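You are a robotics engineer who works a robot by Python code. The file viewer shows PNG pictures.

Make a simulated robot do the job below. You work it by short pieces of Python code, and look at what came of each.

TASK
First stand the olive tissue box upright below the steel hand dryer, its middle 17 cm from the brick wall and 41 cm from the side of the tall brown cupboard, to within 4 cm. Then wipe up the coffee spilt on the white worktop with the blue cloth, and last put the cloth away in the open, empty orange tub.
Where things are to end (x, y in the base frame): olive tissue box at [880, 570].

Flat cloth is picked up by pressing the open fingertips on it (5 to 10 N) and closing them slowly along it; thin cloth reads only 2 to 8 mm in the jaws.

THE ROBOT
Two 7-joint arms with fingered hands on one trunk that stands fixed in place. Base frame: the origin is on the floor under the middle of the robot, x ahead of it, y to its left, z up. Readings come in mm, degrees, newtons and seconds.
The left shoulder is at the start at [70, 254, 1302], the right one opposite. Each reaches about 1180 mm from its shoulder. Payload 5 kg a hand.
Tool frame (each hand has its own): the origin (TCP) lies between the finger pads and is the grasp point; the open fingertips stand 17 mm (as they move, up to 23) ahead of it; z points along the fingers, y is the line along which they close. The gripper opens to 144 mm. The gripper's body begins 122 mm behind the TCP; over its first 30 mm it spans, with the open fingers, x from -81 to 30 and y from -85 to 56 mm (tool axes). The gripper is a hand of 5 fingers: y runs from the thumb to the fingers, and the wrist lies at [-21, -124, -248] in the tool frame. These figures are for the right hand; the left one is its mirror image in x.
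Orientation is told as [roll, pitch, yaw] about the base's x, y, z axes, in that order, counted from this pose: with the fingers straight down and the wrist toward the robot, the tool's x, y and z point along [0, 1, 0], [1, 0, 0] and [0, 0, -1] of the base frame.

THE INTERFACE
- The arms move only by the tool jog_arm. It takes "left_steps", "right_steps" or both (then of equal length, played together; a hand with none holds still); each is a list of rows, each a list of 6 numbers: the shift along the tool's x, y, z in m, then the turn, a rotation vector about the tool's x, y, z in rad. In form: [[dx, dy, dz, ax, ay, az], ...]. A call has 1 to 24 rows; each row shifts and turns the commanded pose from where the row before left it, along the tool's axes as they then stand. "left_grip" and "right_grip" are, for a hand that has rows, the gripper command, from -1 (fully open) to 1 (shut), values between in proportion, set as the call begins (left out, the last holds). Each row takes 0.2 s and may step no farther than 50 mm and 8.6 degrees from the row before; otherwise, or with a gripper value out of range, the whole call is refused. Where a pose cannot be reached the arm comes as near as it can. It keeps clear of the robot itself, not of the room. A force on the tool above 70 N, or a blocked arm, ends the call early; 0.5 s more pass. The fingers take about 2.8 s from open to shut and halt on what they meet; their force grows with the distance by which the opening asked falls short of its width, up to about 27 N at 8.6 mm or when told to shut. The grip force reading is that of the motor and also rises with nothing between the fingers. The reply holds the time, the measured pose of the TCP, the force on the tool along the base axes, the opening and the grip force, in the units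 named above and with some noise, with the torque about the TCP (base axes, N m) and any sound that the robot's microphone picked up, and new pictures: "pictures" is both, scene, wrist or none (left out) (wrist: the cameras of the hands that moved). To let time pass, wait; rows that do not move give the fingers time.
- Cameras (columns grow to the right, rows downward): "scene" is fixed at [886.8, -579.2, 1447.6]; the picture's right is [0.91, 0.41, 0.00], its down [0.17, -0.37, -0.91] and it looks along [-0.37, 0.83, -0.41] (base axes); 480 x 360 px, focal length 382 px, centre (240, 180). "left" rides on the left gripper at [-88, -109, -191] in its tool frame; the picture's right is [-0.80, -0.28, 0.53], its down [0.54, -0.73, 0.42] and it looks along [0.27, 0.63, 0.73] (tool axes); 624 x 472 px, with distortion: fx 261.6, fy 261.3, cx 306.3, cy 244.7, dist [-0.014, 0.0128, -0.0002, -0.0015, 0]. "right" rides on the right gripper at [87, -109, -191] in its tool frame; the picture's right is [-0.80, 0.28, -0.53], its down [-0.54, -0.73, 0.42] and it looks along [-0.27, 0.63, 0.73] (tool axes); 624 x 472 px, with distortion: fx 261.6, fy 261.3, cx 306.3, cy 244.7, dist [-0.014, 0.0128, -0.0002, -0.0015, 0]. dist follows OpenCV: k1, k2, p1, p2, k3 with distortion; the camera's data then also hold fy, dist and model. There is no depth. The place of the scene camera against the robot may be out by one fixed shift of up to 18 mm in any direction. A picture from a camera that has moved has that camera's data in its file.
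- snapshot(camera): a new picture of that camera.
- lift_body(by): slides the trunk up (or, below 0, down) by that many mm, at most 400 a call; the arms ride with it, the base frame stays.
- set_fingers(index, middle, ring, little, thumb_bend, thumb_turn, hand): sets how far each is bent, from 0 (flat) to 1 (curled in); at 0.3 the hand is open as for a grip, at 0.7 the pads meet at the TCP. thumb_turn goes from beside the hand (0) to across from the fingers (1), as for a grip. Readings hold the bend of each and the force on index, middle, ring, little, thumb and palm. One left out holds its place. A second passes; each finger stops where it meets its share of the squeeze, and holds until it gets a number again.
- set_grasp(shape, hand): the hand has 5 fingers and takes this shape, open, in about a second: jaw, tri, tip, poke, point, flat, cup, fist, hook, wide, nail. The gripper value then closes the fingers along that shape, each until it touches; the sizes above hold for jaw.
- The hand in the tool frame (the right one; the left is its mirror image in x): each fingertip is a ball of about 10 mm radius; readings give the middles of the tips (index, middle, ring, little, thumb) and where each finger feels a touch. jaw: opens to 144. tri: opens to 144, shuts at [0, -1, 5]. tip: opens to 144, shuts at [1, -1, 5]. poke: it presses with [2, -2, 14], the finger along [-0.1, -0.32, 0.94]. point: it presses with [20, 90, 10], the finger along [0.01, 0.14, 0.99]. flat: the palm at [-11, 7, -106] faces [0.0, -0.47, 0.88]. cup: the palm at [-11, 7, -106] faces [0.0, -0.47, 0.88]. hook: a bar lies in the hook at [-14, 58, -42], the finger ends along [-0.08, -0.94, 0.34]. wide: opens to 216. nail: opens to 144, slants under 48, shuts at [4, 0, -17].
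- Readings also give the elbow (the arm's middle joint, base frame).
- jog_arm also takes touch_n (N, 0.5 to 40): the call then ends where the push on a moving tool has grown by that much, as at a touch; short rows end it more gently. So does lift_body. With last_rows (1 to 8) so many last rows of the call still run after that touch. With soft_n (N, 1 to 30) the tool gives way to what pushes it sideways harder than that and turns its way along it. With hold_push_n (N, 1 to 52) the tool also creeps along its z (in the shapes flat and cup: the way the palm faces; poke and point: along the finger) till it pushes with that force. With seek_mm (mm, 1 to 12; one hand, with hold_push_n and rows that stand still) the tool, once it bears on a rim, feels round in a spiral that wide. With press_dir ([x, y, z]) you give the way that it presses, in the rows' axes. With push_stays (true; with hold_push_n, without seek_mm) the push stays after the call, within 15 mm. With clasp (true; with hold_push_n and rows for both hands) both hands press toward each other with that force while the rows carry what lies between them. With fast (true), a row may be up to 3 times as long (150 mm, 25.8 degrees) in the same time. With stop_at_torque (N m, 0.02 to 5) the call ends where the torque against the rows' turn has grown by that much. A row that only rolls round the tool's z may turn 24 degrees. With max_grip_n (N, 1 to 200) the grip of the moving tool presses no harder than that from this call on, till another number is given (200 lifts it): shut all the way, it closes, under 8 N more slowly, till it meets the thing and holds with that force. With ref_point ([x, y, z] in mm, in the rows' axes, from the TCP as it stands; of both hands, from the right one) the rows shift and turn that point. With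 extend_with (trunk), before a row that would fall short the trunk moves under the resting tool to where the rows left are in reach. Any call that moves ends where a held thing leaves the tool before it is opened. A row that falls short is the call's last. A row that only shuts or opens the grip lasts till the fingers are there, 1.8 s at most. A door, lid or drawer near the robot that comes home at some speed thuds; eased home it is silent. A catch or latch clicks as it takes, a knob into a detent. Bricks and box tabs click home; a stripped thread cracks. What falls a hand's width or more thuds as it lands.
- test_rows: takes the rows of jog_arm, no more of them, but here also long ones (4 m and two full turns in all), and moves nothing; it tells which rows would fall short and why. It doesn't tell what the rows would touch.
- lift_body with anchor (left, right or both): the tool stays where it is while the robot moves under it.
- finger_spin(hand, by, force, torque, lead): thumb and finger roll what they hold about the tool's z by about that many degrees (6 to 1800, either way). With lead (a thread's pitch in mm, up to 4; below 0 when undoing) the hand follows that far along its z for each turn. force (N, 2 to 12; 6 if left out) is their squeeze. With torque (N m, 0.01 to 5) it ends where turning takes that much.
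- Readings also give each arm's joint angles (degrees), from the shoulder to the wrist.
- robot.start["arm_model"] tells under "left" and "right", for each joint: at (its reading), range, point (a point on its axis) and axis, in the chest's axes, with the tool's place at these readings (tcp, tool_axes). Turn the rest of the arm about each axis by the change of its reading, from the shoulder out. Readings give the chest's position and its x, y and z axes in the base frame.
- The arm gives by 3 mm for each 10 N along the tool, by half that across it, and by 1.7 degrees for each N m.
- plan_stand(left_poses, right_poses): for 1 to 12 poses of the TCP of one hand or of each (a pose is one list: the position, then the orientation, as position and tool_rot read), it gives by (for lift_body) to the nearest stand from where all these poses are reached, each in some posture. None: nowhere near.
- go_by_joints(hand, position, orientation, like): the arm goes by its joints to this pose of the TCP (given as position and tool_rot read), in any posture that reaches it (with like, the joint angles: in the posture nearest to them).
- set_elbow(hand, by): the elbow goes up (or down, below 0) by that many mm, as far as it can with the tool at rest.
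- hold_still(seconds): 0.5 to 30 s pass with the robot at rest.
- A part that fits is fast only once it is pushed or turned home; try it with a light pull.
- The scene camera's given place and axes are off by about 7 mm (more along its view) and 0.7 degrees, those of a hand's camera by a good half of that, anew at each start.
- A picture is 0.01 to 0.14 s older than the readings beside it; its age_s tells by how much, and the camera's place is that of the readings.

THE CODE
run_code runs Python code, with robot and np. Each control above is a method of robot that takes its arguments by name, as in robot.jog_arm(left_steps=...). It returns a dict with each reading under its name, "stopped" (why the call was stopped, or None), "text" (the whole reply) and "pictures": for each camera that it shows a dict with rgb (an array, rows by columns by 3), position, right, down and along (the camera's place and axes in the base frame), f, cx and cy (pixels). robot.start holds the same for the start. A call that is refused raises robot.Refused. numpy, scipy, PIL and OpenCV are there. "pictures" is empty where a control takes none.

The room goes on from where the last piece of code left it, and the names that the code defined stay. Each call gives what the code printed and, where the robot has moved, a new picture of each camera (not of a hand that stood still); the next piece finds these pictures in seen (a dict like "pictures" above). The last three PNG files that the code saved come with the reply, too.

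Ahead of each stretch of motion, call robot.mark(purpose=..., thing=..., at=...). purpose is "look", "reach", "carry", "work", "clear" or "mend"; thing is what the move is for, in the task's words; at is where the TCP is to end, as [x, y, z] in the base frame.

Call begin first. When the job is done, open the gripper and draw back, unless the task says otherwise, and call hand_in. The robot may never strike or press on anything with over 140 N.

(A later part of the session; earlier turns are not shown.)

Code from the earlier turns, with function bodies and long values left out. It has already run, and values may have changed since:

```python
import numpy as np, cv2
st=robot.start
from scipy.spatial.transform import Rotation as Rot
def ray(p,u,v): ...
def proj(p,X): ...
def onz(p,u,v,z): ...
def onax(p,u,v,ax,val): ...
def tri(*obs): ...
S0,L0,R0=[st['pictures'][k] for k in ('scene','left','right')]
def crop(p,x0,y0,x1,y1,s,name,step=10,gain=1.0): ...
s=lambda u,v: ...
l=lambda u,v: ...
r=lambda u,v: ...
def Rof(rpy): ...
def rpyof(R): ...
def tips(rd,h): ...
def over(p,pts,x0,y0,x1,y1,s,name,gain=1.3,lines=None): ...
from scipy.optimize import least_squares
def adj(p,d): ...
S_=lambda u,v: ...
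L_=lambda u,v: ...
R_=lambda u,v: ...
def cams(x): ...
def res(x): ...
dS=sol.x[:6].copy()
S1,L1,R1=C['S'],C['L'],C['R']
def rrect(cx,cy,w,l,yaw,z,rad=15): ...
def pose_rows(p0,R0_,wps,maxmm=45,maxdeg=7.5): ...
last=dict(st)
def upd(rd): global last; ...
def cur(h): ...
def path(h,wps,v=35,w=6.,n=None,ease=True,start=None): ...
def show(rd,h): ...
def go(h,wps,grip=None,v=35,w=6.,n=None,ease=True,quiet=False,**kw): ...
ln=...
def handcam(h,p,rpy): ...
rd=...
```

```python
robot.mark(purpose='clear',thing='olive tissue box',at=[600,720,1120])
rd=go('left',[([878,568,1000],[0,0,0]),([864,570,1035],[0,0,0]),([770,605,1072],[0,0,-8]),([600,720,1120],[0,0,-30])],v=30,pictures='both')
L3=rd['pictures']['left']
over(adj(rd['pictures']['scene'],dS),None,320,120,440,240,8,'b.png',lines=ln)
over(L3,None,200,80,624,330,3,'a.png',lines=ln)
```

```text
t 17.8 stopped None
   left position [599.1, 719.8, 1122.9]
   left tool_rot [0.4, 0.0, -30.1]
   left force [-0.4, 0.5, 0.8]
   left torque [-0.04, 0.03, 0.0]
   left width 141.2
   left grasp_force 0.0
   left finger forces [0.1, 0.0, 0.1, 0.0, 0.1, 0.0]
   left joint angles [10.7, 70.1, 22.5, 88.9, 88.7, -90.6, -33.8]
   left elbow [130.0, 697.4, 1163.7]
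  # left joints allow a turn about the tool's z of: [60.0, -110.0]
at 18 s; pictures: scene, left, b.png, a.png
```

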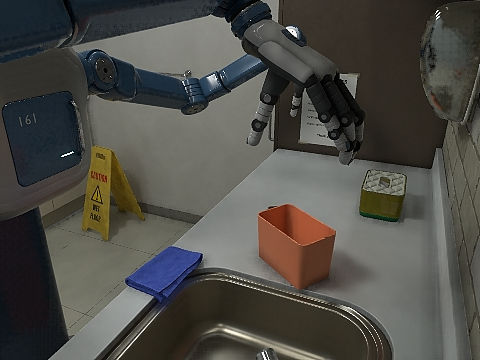

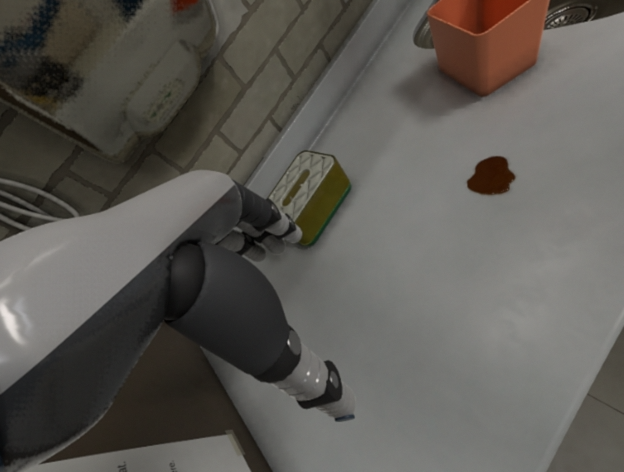

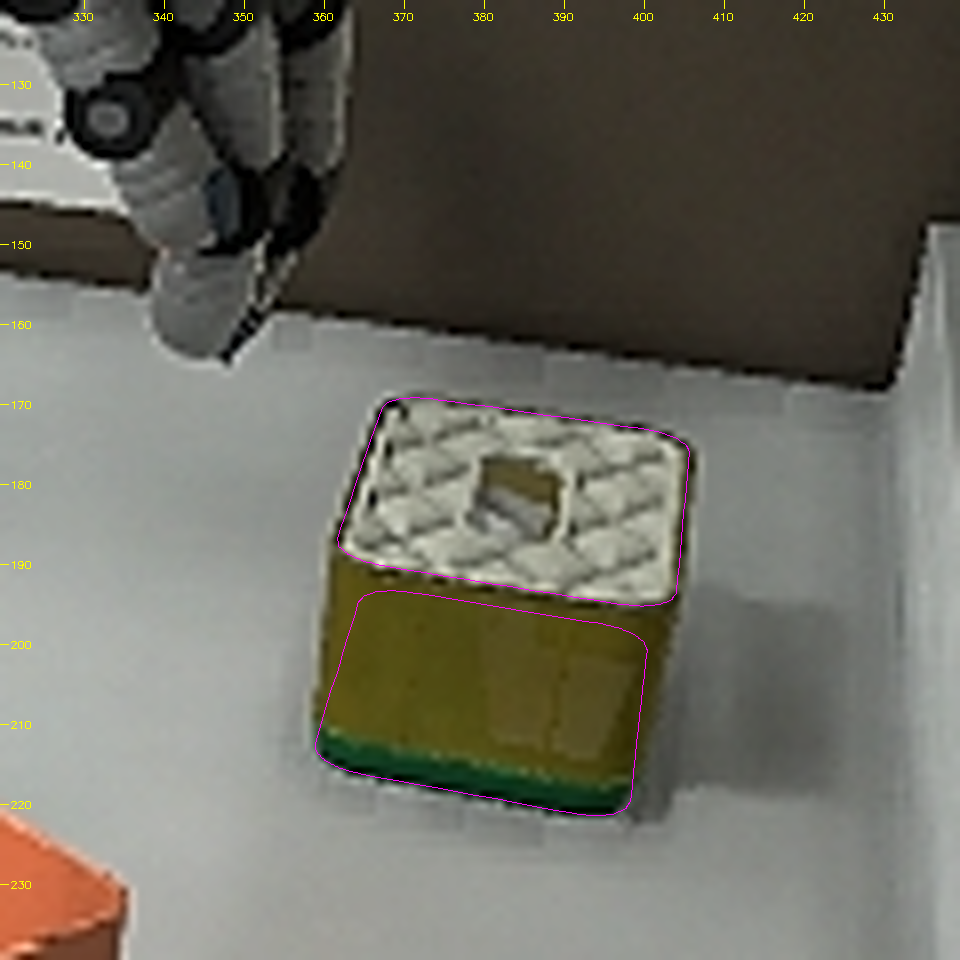

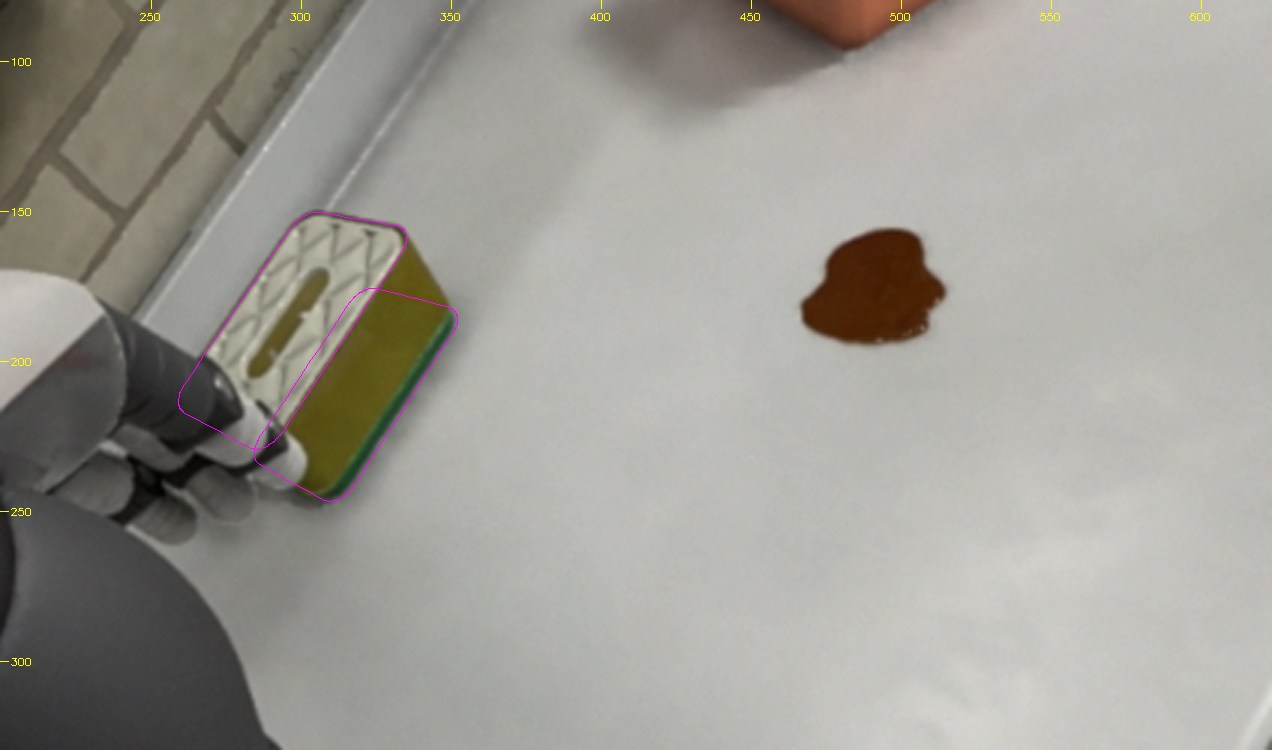

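```python
def fk(h,q,rd=None):
    rd=rd or last
    m=st['arm_model'][h];Rm=np.eye(3);t=np.zeros(3);pts=[]
    for i in range(7):
        a=np.array(m['axis'][i]);a/=np.linalg.norm(a);p=np.array(m['point'][i])
        pts.append(Rm@p+t)
        Ri=Rot.from_rotvec(a*np.radians(q[i]-m['at'][i])).as_matrix()
        t=Rm@(p-Ri@p)+t;Rm=Rm@Ri
    Cx=np.array(rd['chest axes']).T;c=np.array(rd['chest position'])
    return Cx@(Rm@m['tcp']+t)+c,Cx@Rm@np.array(m['tool_axes']).T,np.array(pts)@Cx.T+c
def ik(h,p,o,q0,ez=None):
    rg=np.array(st['arm_model'][h]['range']);Rg=Rof(o)
    def f(q):
        P,R,pts=fk(h,q)
        return np.r_[P-p,Rot.from_matrix(R.T@Rg).as_rotvec()*300,(q-q0)*.01,0 if ez is None else (pts[3][2]-ez)*.1]
    s_=least_squares(f,np.clip(q0,rg[:,0]+.1,rg[:,1]-.1),bounds=(rg[:,0],rg[:,1]))
    return s_.x,np.linalg.norm(s_.fun[:6]),fk(h,s_.x)[2][3]
q0=np.array(last['right_joint angles'])
for p,o in [([443,25,920],[0,0,75]),([443,25,920],[0,0,60]),([443,25,920],[0,0,0]),([592,412,920],[0,0,75]),([592,412,920],[0,0,55]),([710,171,1130],[0,0,55])]:
    print(p,o)
    for ez in(None,1400,1300,1200):
        q,e,el=ik('right',np.array(p),o,q0,ez);print('   ',ez,q.round(),round(e,1),el.round())
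print('natural')
for p,o in [([443,25,1000],[0,0,87]),([443,25,920],[0,0,87]),([592,412,920],[0,0,75]),([710,171,1130],[0,0,55])]:
    print(p,o)
    for ez in(None,1300,1200):
        q,e,el=ik('right',np.array(p),o,np.array([40,50,-40,100,70,-80,-40.]),ez);print('   ',ez,q.round(),round(e,1),el.round())
```

```text
[443, 25, 920] [0, 0, 75]
    None [  86.   39. -107.  134. -125.   45. -148.] 0.0 [ 452. -523. 1263.]
    1400 [ 106.   30. -129.  134. -136.   29. -126.] 0.0 [ 478. -464. 1400.]
    1300 [  92.   38. -113.  134. -127.   41. -144.] 0.0 [ 461. -512. 1300.]
    1200 [  75.   41.  -95.  134. -124.   53. -155.] 0.0 [ 433. -533. 1200.]
[443, 25, 920] [0, 0, 60]
    None [  83.   38. -105.  138. -138.   56. -127.] 0.0 [ 455. -516. 1247.]
    1400 [ 106.   28. -129.  138. -148.   41. -102.] 0.0 [ 485. -449. 1400.]
    1300 [  92.   36. -114.  138. -140.   50. -119.] 0.0 [ 469. -500. 1300.]
    1200 [  75.   39.  -97.  138. -137.   60. -133.] 0.0 [ 440. -524. 1200.]
[443, 25, 920] [0, 0, 0]
    None [  80.   20. -105.  139. -142.  104.  -61.] 0.0 [ 514. -380. 1218.]
    1400 [ 104.    9. -124.  139. -133.   85.  -41.] 0.0 [ 527. -298. 1400.]
    1300 [  92.   16. -114.  139. -137.   96.  -52.] 0.0 [ 529. -352. 1300.]
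    1200 [  78.   20. -103.  139. -143.  106.  -63.] 0.0 [ 509. -384. 1200.]
[592, 412, 920] [0, 0, 75]
    None [  79.  -10.  -95.   76. -108.   48. -165.] 0.0 [ 517. -140. 1216.]
    1400 [ 106.  -20. -127.   76.  -71.   19. -166.] 0.0 [ 491.  -69. 1399.]
    1300 [  91.  -12. -109.   76.  -96.   36. -161.] 0.0 [ 521. -122. 1300.]
    1200 [  77.  -10.  -92.   76. -111.   51. -166.] 0.0 [ 514. -141. 1200.]
[592, 412, 920] [0, 0, 55]
    None [  83.  -11. -100.   80. -122.   53. -132.] 0.0 [ 519. -128. 1244.]
    1400 [ 106.  -20. -124.   80. -105.   29. -116.] 0.0 [ 489.  -65. 1400.]
    1300 [  91.  -13. -108.   80. -116.   45. -126.] 0.0 [ 518. -114. 1300.]
    1200 [  77.  -10.  -93.   80. -127.   58. -136.] 0.0 [ 512. -133. 1200.]
[710, 171, 1130] [0, 0, 55]
    None [  92.   17.  -83.   94. -102.   63. -155.] 0.0 [ 528. -354. 1324.]
    1400 [ 103.   17.  -97.   94.  -94.   52. -153.] 0.0 [ 518. -353. 1400.]
    1300 [  89.   16.  -79.   94. -105.   66. -156.] 0.0 [ 529. -350. 1300.]
    1200 [  75.   11.  -62.   94. -117.   80. -161.] 0.0 [ 524. -315. 1200.]
natural
[443, 25, 1000] [0, 0, 87]
    None [ 43.  28. -48. 134.  69. -89.  -4.] 0.0 [ 376. -451. 1006.]
    1300 [ 90.  40. -99. 134.  79. -47.   9.] 0.0 [ 449. -531. 1300.]
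    1200 [ 73.  40. -81. 134.  77. -60.   5.] 0.0 [ 435. -530. 1200.]
[443, 25, 920] [0, 0, 87]
    None [ 34.  30. -50. 131.  61. -84. -11.] 0.0 [ 325. -461.  968.]
    1300 [  92.   38. -112.  131.   69.  -37.   13.] 0.0 [ 461. -513. 1300.]
    1200 [ 75.  41. -94. 131.  69. -50.   5.] 0.0 [ 434. -532. 1200.]
[592, 412, 920] [0, 0, 75]
    None [ 50. -16. -60.  76.  41. -75.  -5.] 0.0 [ 420.  -93. 1034.]
    1300 [  91.  -12. -109.   76.   84.  -36.   19.] 0.0 [ 521. -122. 1300.]
    1200 [ 77. -10. -92.  76.  69. -51.  14.] 0.0 [ 514. -141. 1200.]
[710, 171, 1130] [0, 0, 55]
    None [ 65.   4. -47.  94.  52. -92.  11.] 0.0 [ 504. -259. 1123.]
    1300 [ 89.  16. -79.  94.  75. -66.  24.] 0.0 [ 529. -350. 1300.]
    1200 [ 75.  11. -62.  94.  63. -81.  19.] 0.0 [ 524. -315. 1200.]
at 18 s; pictures: none, as the robot has not moved
```

```python
wps=[([560,20,1140],[0,0,42]),([455,22,1030],[0,0,72]),([443,24,985],[0,0,78])]
print(robot.test_rows(right_steps=path('right',wps,v=38,w=6))['text'])
robot.mark(purpose='reach',thing='blue cloth',at=[443,24,925])
rd=go('right',wps,v=38,w=6,grip=-0.1,pictures='both')
print(rd['right_fingertips'],tips(rd,'right').round())
R2=rd['pictures']['right'];S2=adj(rd['pictures']['scene'],dS)
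cl=[[411,103,915],[501,106,915],[486,-56,915],[393,-50,915],[411,103,915]]
T=tips(rd,'right');Tg=T.copy();Tg[:,2]=915
over(R2,Tg,100,150,500,472,3,'a.png',lines=[cl])
over(S2,Tg,100,200,240,320,8,'b.png',lines=[cl])
```

```text
every row is in reach
right fingertips at the last pose, as now bent (base frame): [[450.0, 104.0, 981.0], [475.0, 99.0, 980.0], [498.0, 96.0, 986.0], [519.0, 88.0, 1012.0], [425.0, -59.0, 983.0]]
t 21.9 stopped None
   right position [441.8, 21.0, 985.5]
   right tool_rot [0.2, 0.1, 77.9]
   right force [0.7, -0.4, -0.2]
   right torque [0.0, -0.01, 0.02]
   right width 79.5
   right grasp_force 0.1
   right finger forces [0.0, 0.1, 0.0, 0.0, 0.0, 0.0]
   right joint angles [83.5, 41.9, -94.2, 137.0, -112.6, 52.7, -157.9]
   right elbow [439.3, -540.0, 1259.9]
  # right joints allow a turn about the tool's z of: [30.0, -10.0]
[[8.3, 49.7, 6.1], [-16.4, 50.0, 6.2], [-38.7, 50.5, -0.4], [-59.7, 53.3, -17.0], [0.3, -51.4, 3.4]] [[ 444.   71.  979.]
 [ 468.   66.  979.]
 [ 490.   62.  986.]
 [ 511.   61. 1002.]
 [ 431.  -29.  982.]]
at 22 s; pictures: scene, right, a.png, b.png
```

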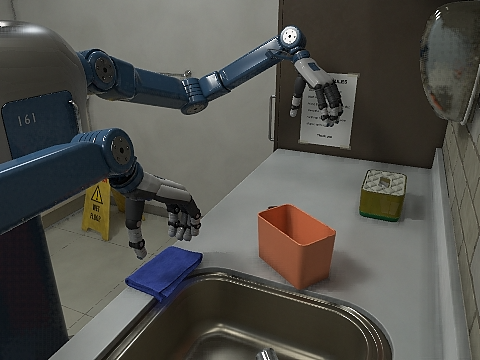

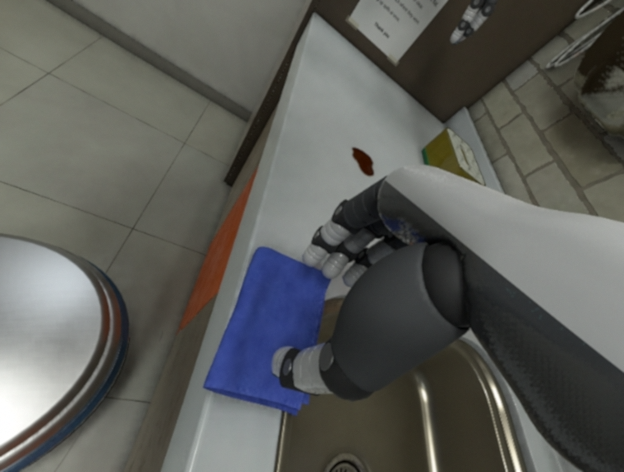

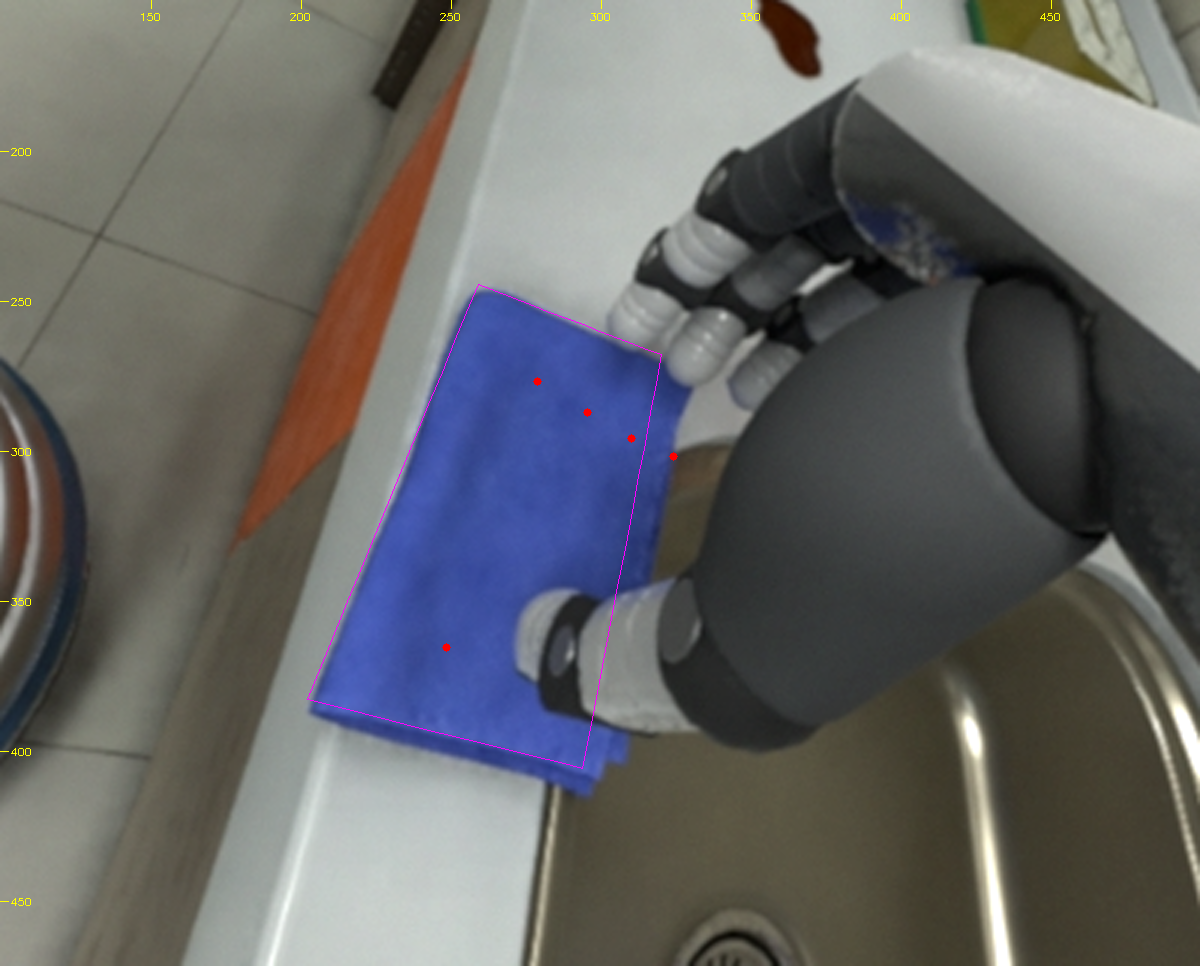

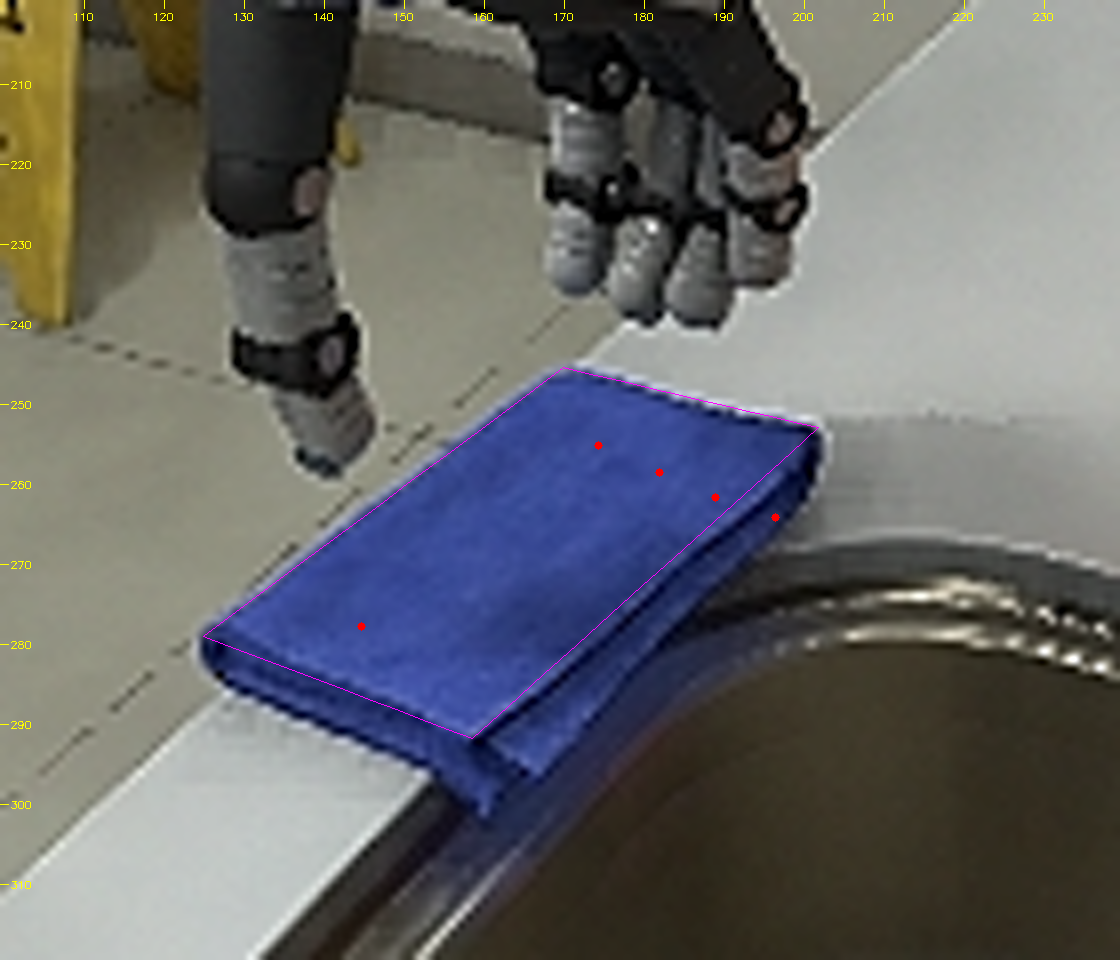

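```python
robot.mark(purpose='reach',thing='blue cloth',at=[445,25,920])
rd=go('right',[([445,25,942],[0,0,78])],v=20,quiet=True)
rd=go('right',[([445,25,912],[0,0,78])],n=10,ease=False,touch_n=5,pictures='both')
print(rd['right_fingertips'],rd.get('right_touch'))
crop(rd['pictures']['scene'],100,200,240,320,8,'b.png',gain=1.3)
```

```text
t 25.5 stopped stopped in row 8 (right hand): the force on the tool changed by as much as was asked; the commanded pose now lies on the row's line, as far along as the tool got
   right position [445.5, 25.8, 925.0]
   right tool_rot [-0.1, -0.1, 78.1]
   right force [-0.1, 0.6, 1.9]
   right torque [0.05, -0.01, 0.01]
   right width 78.6
   right grasp_force 0.0
   right finger forces [0.1, 0.1, 0.0, 0.0, 0.0, 0.1]
   right joint angles [78.6, 41.1, -97.8, 134.6, -120.3, 50.1, -157.9]
   right elbow [437.9, -535.0, 1221.6]
  # right joints allow a turn about the tool's z of: [340.0, -10.0]
  # stopped in row 8 (right hand): the force on the tool changed by as much as was asked; the commanded pose now lies on the row's line, as far along as the tool got
[[8.7, 48.9, 5.5], [-16.0, 49.7, 5.2], [-38.7, 50.5, -0.4], [-59.7, 53.3, -17.0], [0.3, -51.4, 3.4]] None
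at 25 s; pictures: scene, right, b.png
```

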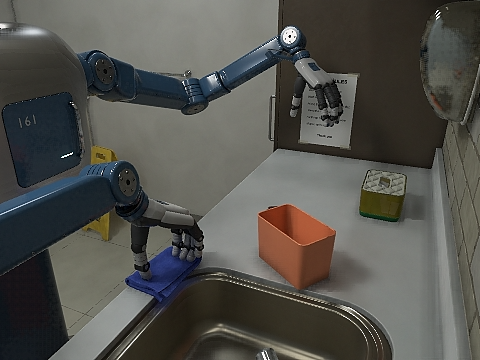

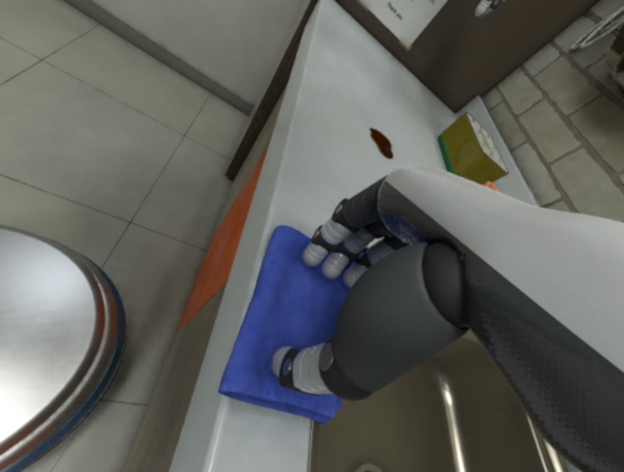

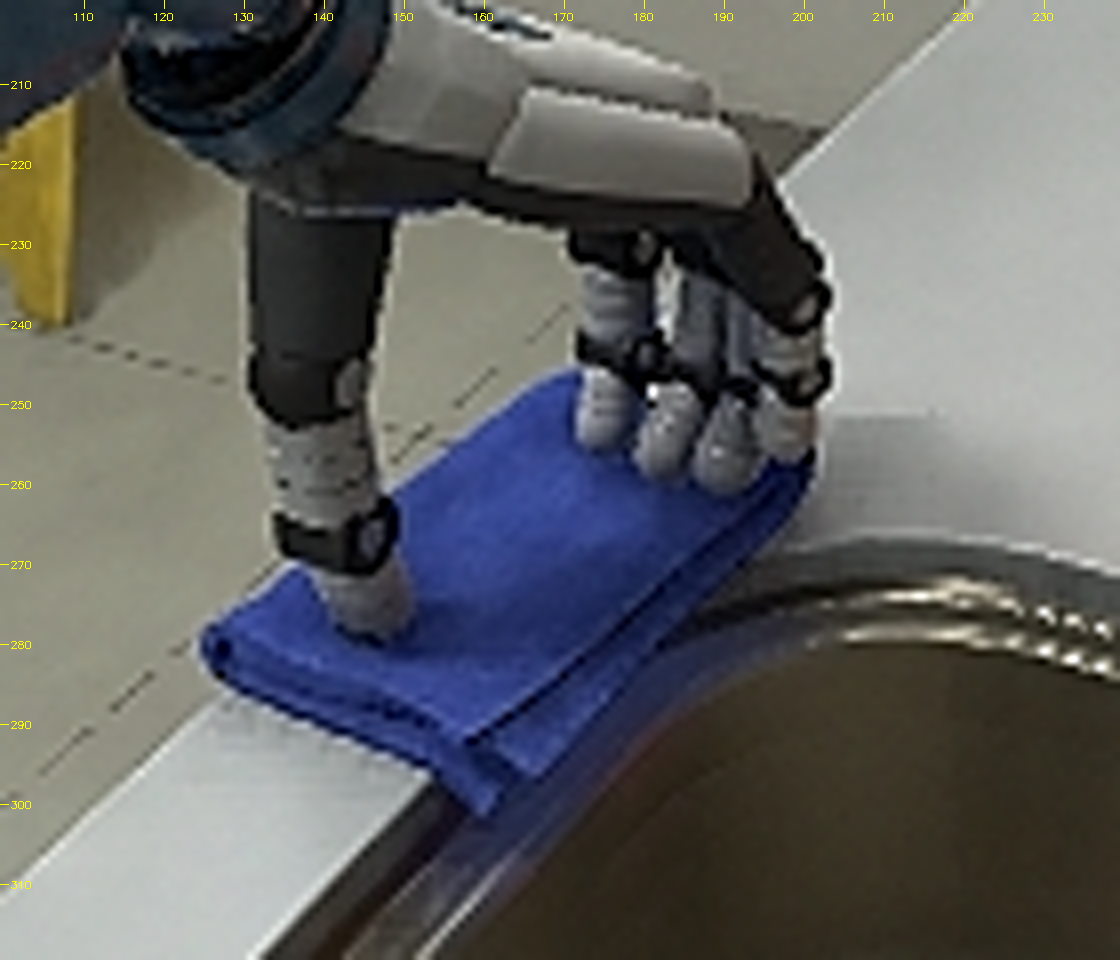

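```python
robot.mark(purpose='reach',thing='blue cloth',at=[445,25,921])
rd=upd(robot.jog_arm(right_steps=[[0]*6]*5,hold_push_n=8));show(rd,'right');print(rd['right_fingertips'],rd.get('right_touch'),rd.get('right_mean force'))
rd=upd(robot.jog_arm(right_steps=[[0]*6]*12,hold_push_n=8,right_grip=1,pictures='both'));show(rd,'right');print(rd['right_fingertips'],rd.get('right_touch'))
crop(rd['pictures']['scene'],100,200,240,320,8,'b.png',gain=1.3)
crop(rd['pictures']['right'],180,180,440,450,4,'a.png',gain=1.2,step=20)
```

```text
t 26.6 stopped None
   right position [444.8, 26.2, 923.3]
   right tool_rot [-0.2, -0.2, 78.1]
   right force [0.0, 0.3, 7.4]
   right torque [0.12, -0.04, -0.02]
   right width 79.1
   right grasp_force 0.0
   right finger forces [0.0, 0.1, 0.0, 0.0, 0.1, 0.0]
   right joint angles [78.4, 41.1, -97.8, 134.5, -120.6, 49.9, -158.0]
   right elbow [436.9, -534.0, 1218.6]
  # right joints allow a turn about the tool's z of: [340.0, -10.0]
[[9.6, 48.5, 5.6], [-15.7, 49.6, 5.5], [-38.7, 50.5, -0.4], [-59.7, 53.3, -17.0], [0.3, -51.4, 3.4]] None [0.3, 0.56, 5.2]
t 29.5 stopped None
   right position [444.5, 25.5, 925.3]
   right tool_rot [-0.2, -0.1, 78.2]
   right force [0.2, 1.4, 9.0]
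   right torque [-0.04, -0.05, 0.03]
   right width 14.0
   right grasp_force 0.1
   right finger forces [0.0, 0.0, 0.0, 0.0, 0.0, 0.0]
   right joint angles [78.5, 41.0, -97.8, 134.6, -120.4, 50.1, -157.9]
   right elbow [439.4, -532.9, 1218.7]
  # right joints allow a turn about the tool's z of: [340.0, -10.0]
[[9.6, 15.1, 5.9], [-16.8, 13.1, 5.9], [-38.9, 7.4, 0.9], [-61.1, 10.0, -18.6], [-1.1, -26.9, 5.1]] None
at 30 s; pictures: scene, right, b.png, a.png
```

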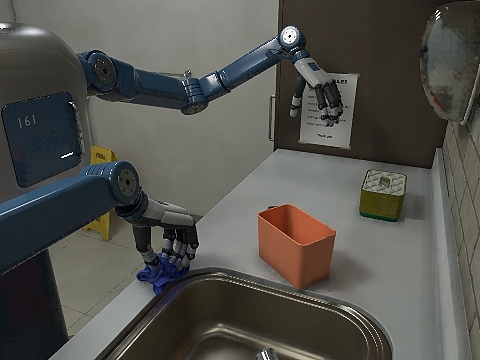

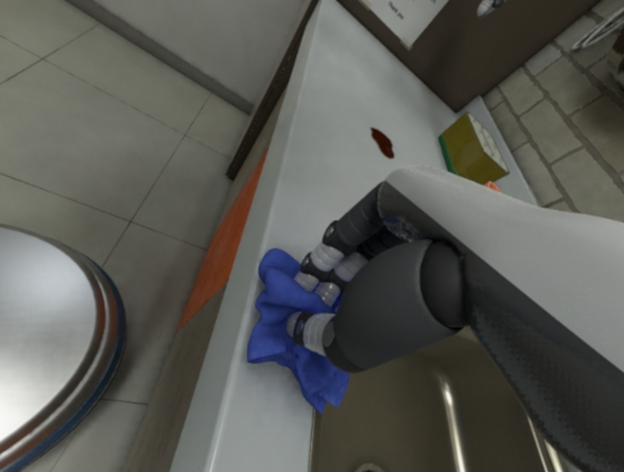

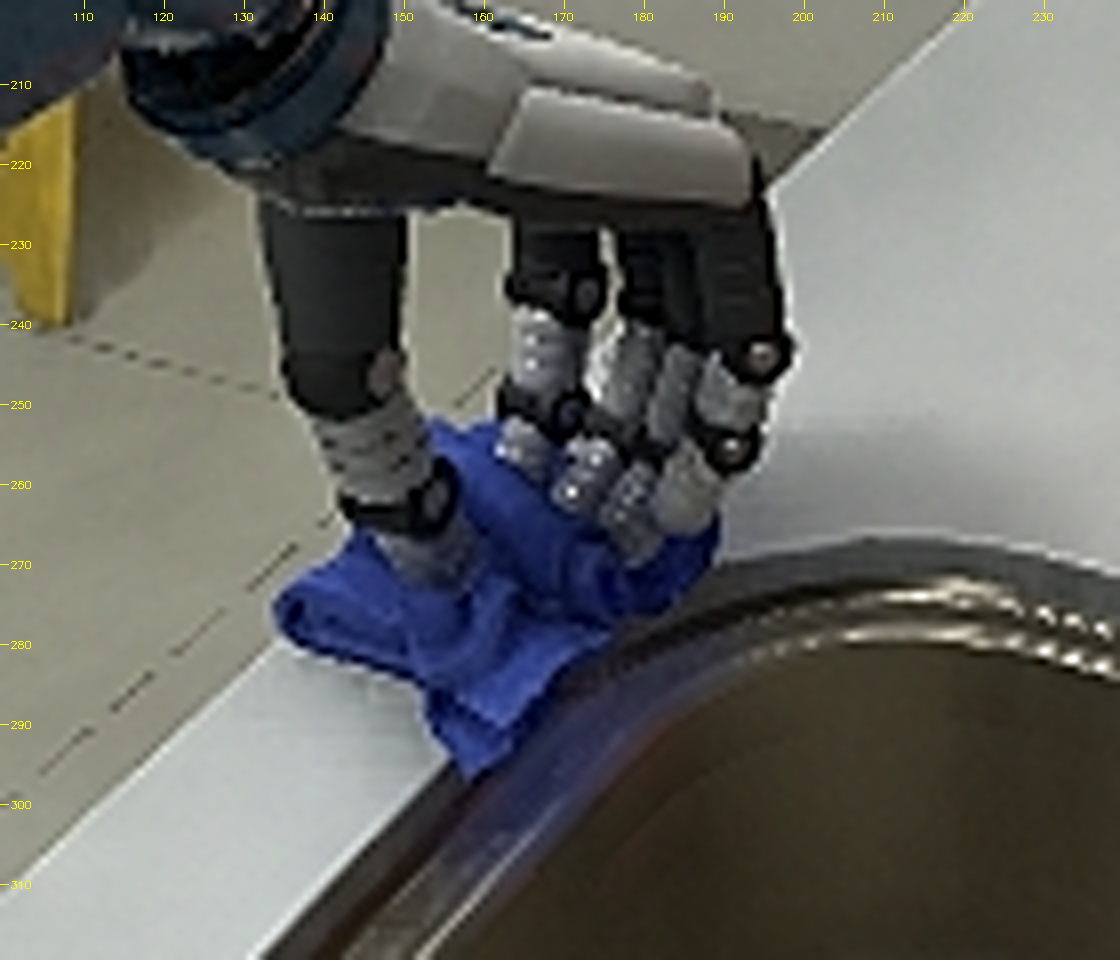

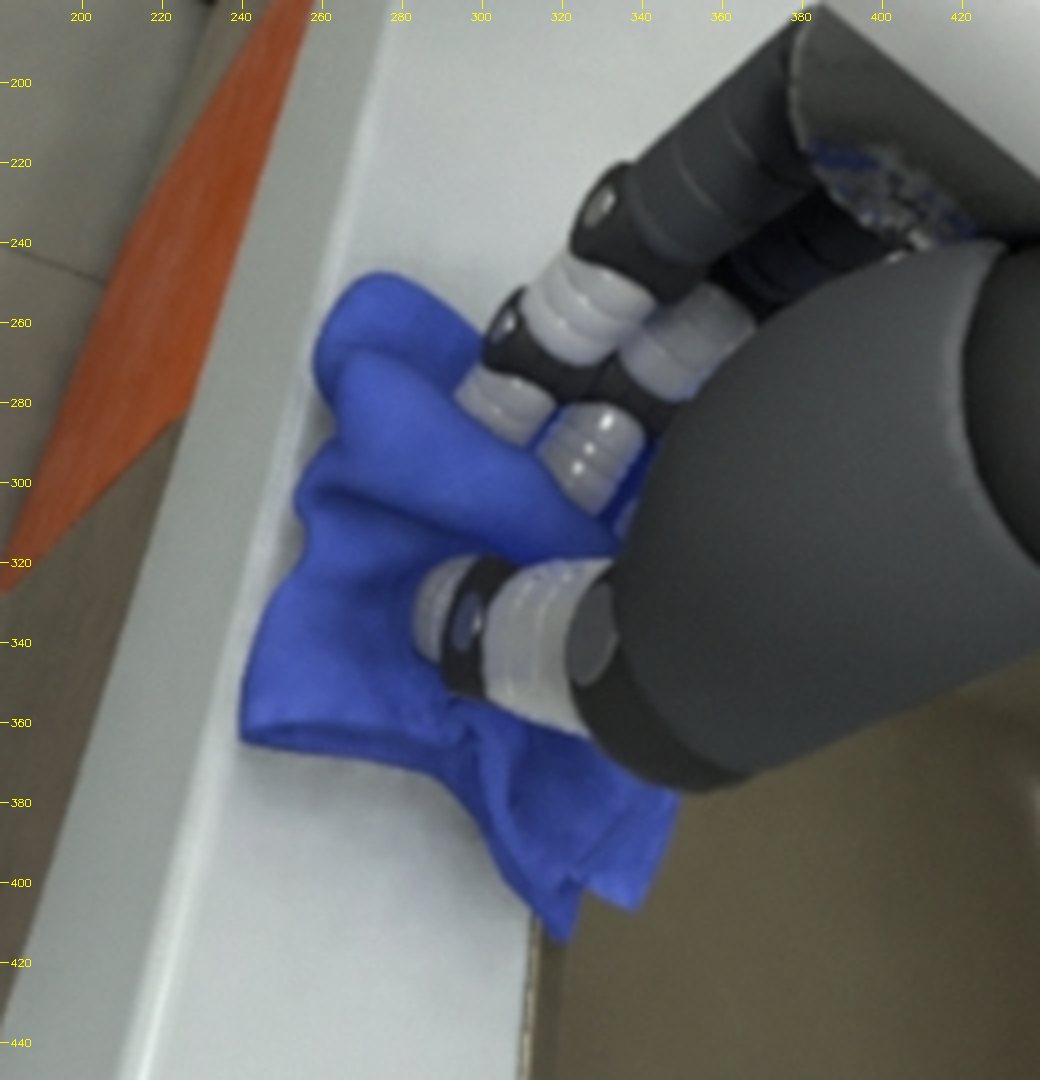

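```python
rd=upd(robot.jog_arm(right_steps=[[0]*6]*5,hold_push_n=6,pictures='both'));show(rd,'right');print(rd['right_fingertips'],rd.get('right_touch'),rd['right_bend'])
crop(rd['pictures']['scene'],100,200,240,320,8,'b.png',gain=1.3)
crop(rd['pictures']['right'],180,180,440,450,4,'a.png',gain=1.2,step=20)
```

```text
t 31.8 stopped None
   right position [444.3, 25.8, 926.0]
   right tool_rot [-0.1, 0.0, 78.2]
   right force [-1.7, 1.5, 6.5]
   right torque [-0.01, 0.0, 0.07]
   right width 3.5
   right grasp_force 26.9
   right finger forces [0.1, 0.0, 0.0, 0.0, 0.0, 0.1]
   right joint angles [78.6, 41.0, -97.7, 134.6, -120.2, 50.2, -158.0]
   right elbow [435.3, -535.4, 1219.0]
  # right joints allow a turn about the tool's z of: [340.0, -10.0]
[[7.8, 11.6, 6.0], [-15.4, 10.9, 7.4], [-40.0, 5.2, 0.4], [-59.2, 6.1, -18.3], [-1.7, -18.9, 5.0]] None [0.69, 0.69, 0.71, 0.71, 0.66, 1.0]
at 32 s; pictures: scene, right, b.png, a.png
```

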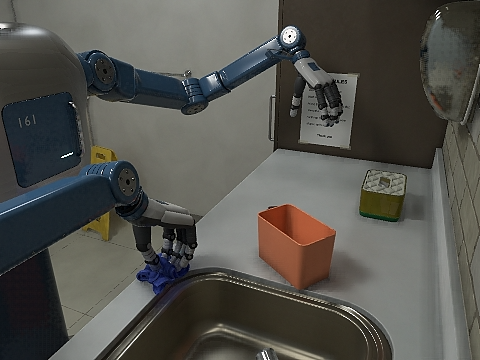

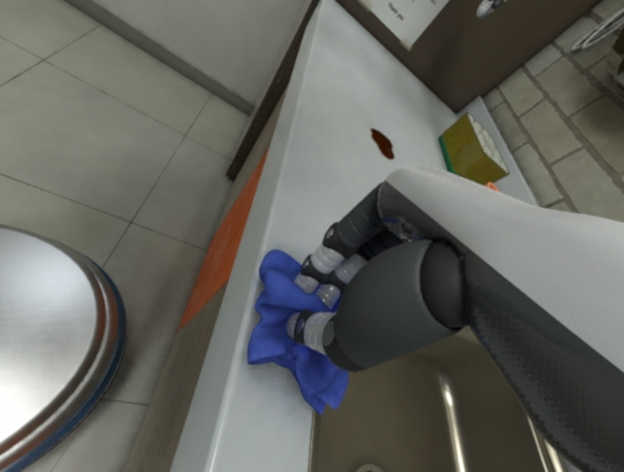

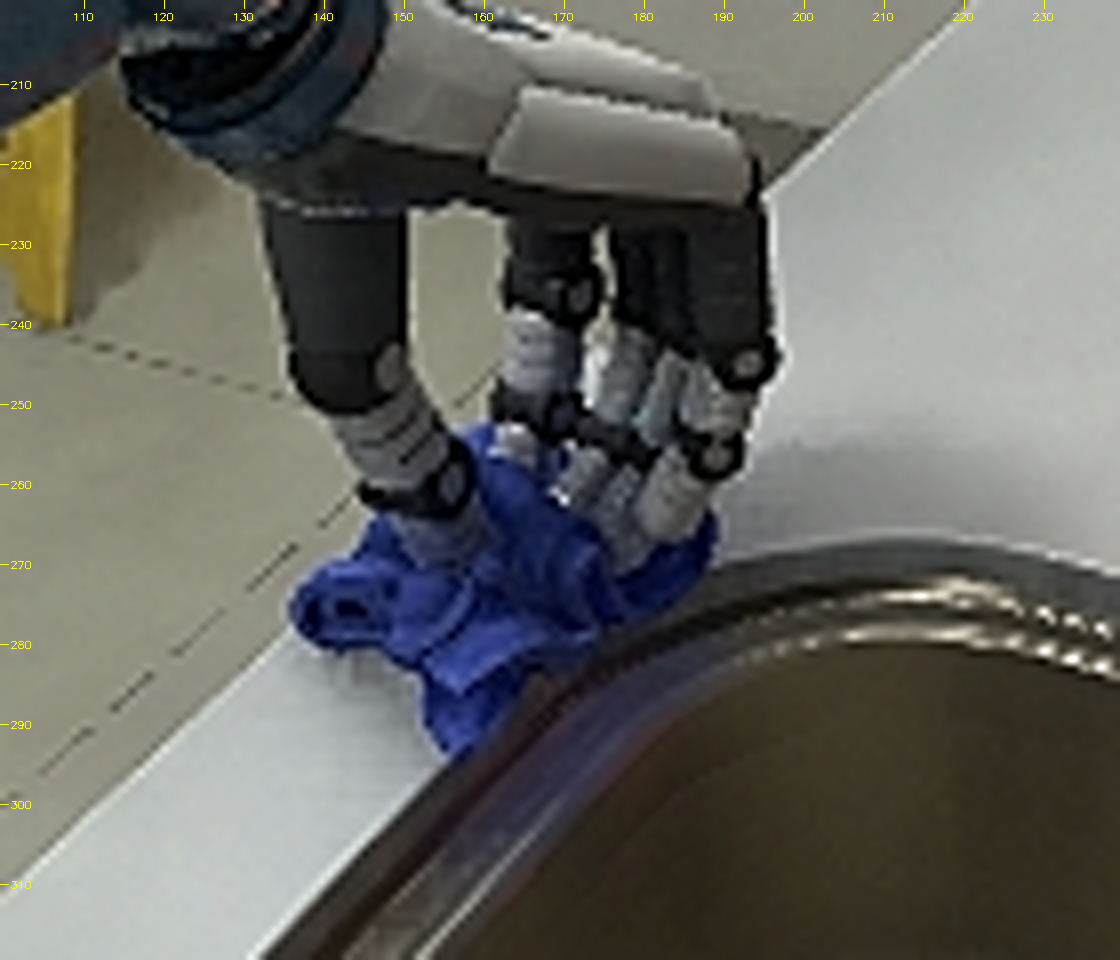

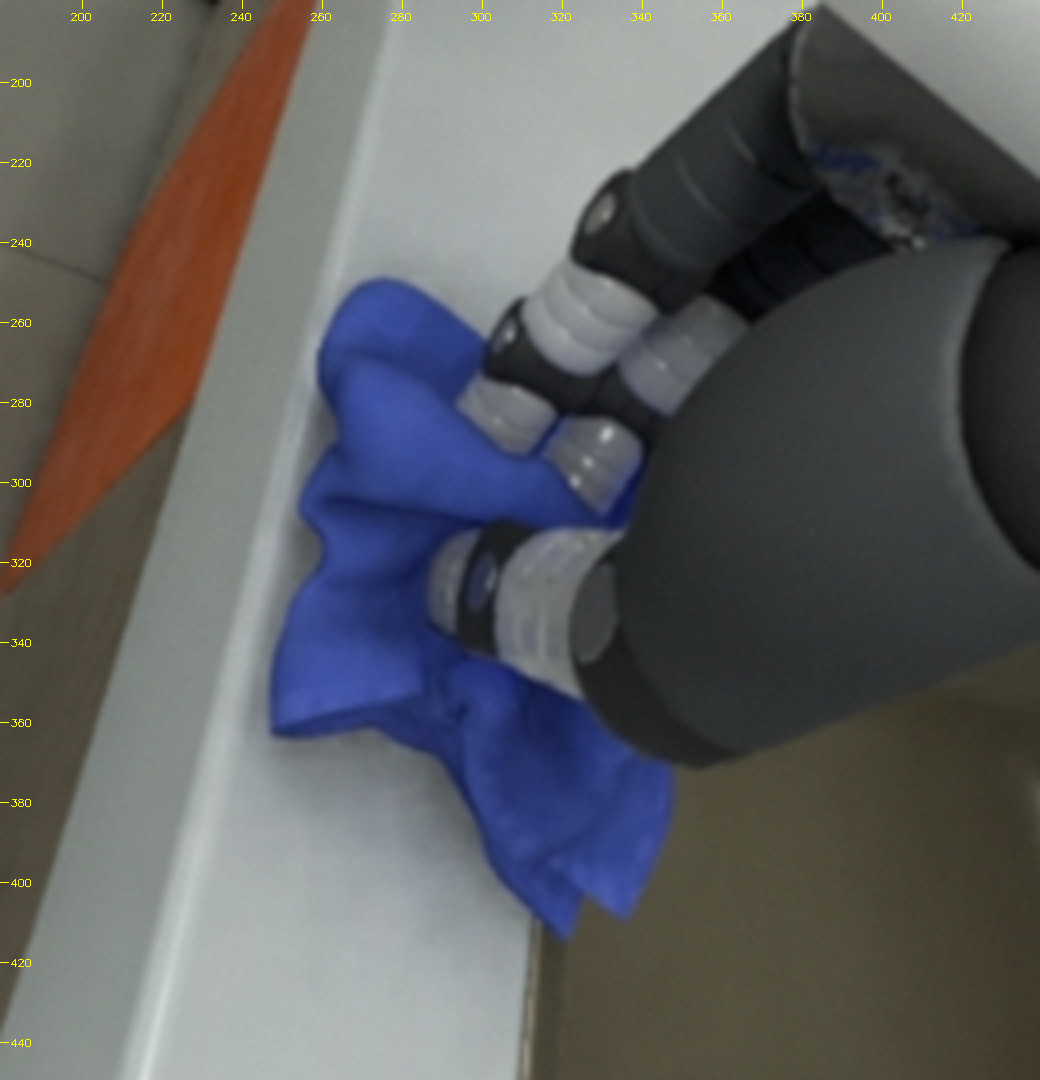

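```python
robot.mark(purpose='carry',thing='blue cloth',at=[592,412,930])
rd=go('right',[([446,30,955],[0,0,77]),([462,90,1010],[0,0,72])],v=18,pictures='both')
print(rd['right_fingertips'])
crop(rd['pictures']['scene'],120,170,260,300,8,'b.png',gain=1.3)
crop(rd['pictures']['right'],180,180,440,450,4,'a.png',gain=1.2,step=20)
```

```text
t 34.0 stopped None
   right position [461.7, 89.6, 1007.4]
   right tool_rot [0.0, -0.3, 71.8]
   right force [-0.3, 0.0, -0.3]
   right torque [0.01, -0.01, 0.06]
   right width 2.4
   right grasp_force 26.9
   right finger forces [0.0, 0.0, 0.1, 0.0, 0.0, 0.1]
   right joint angles [84.3, 31.8, -90.8, 132.6, -116.5, 58.4, -145.4]
   right elbow [483.5, -469.8, 1257.2]
  # right joints allow a turn about the tool's z of: [330.0, -10.0]
[[7.8, 11.6, 6.0], [-15.4, 10.9, 7.4], [-39.2, 3.4, 1.0], [-59.2, 6.1, -18.3], [-2.7, -20.1, 5.8]]
at 35 s; pictures: scene, right, b.png, a.png
```

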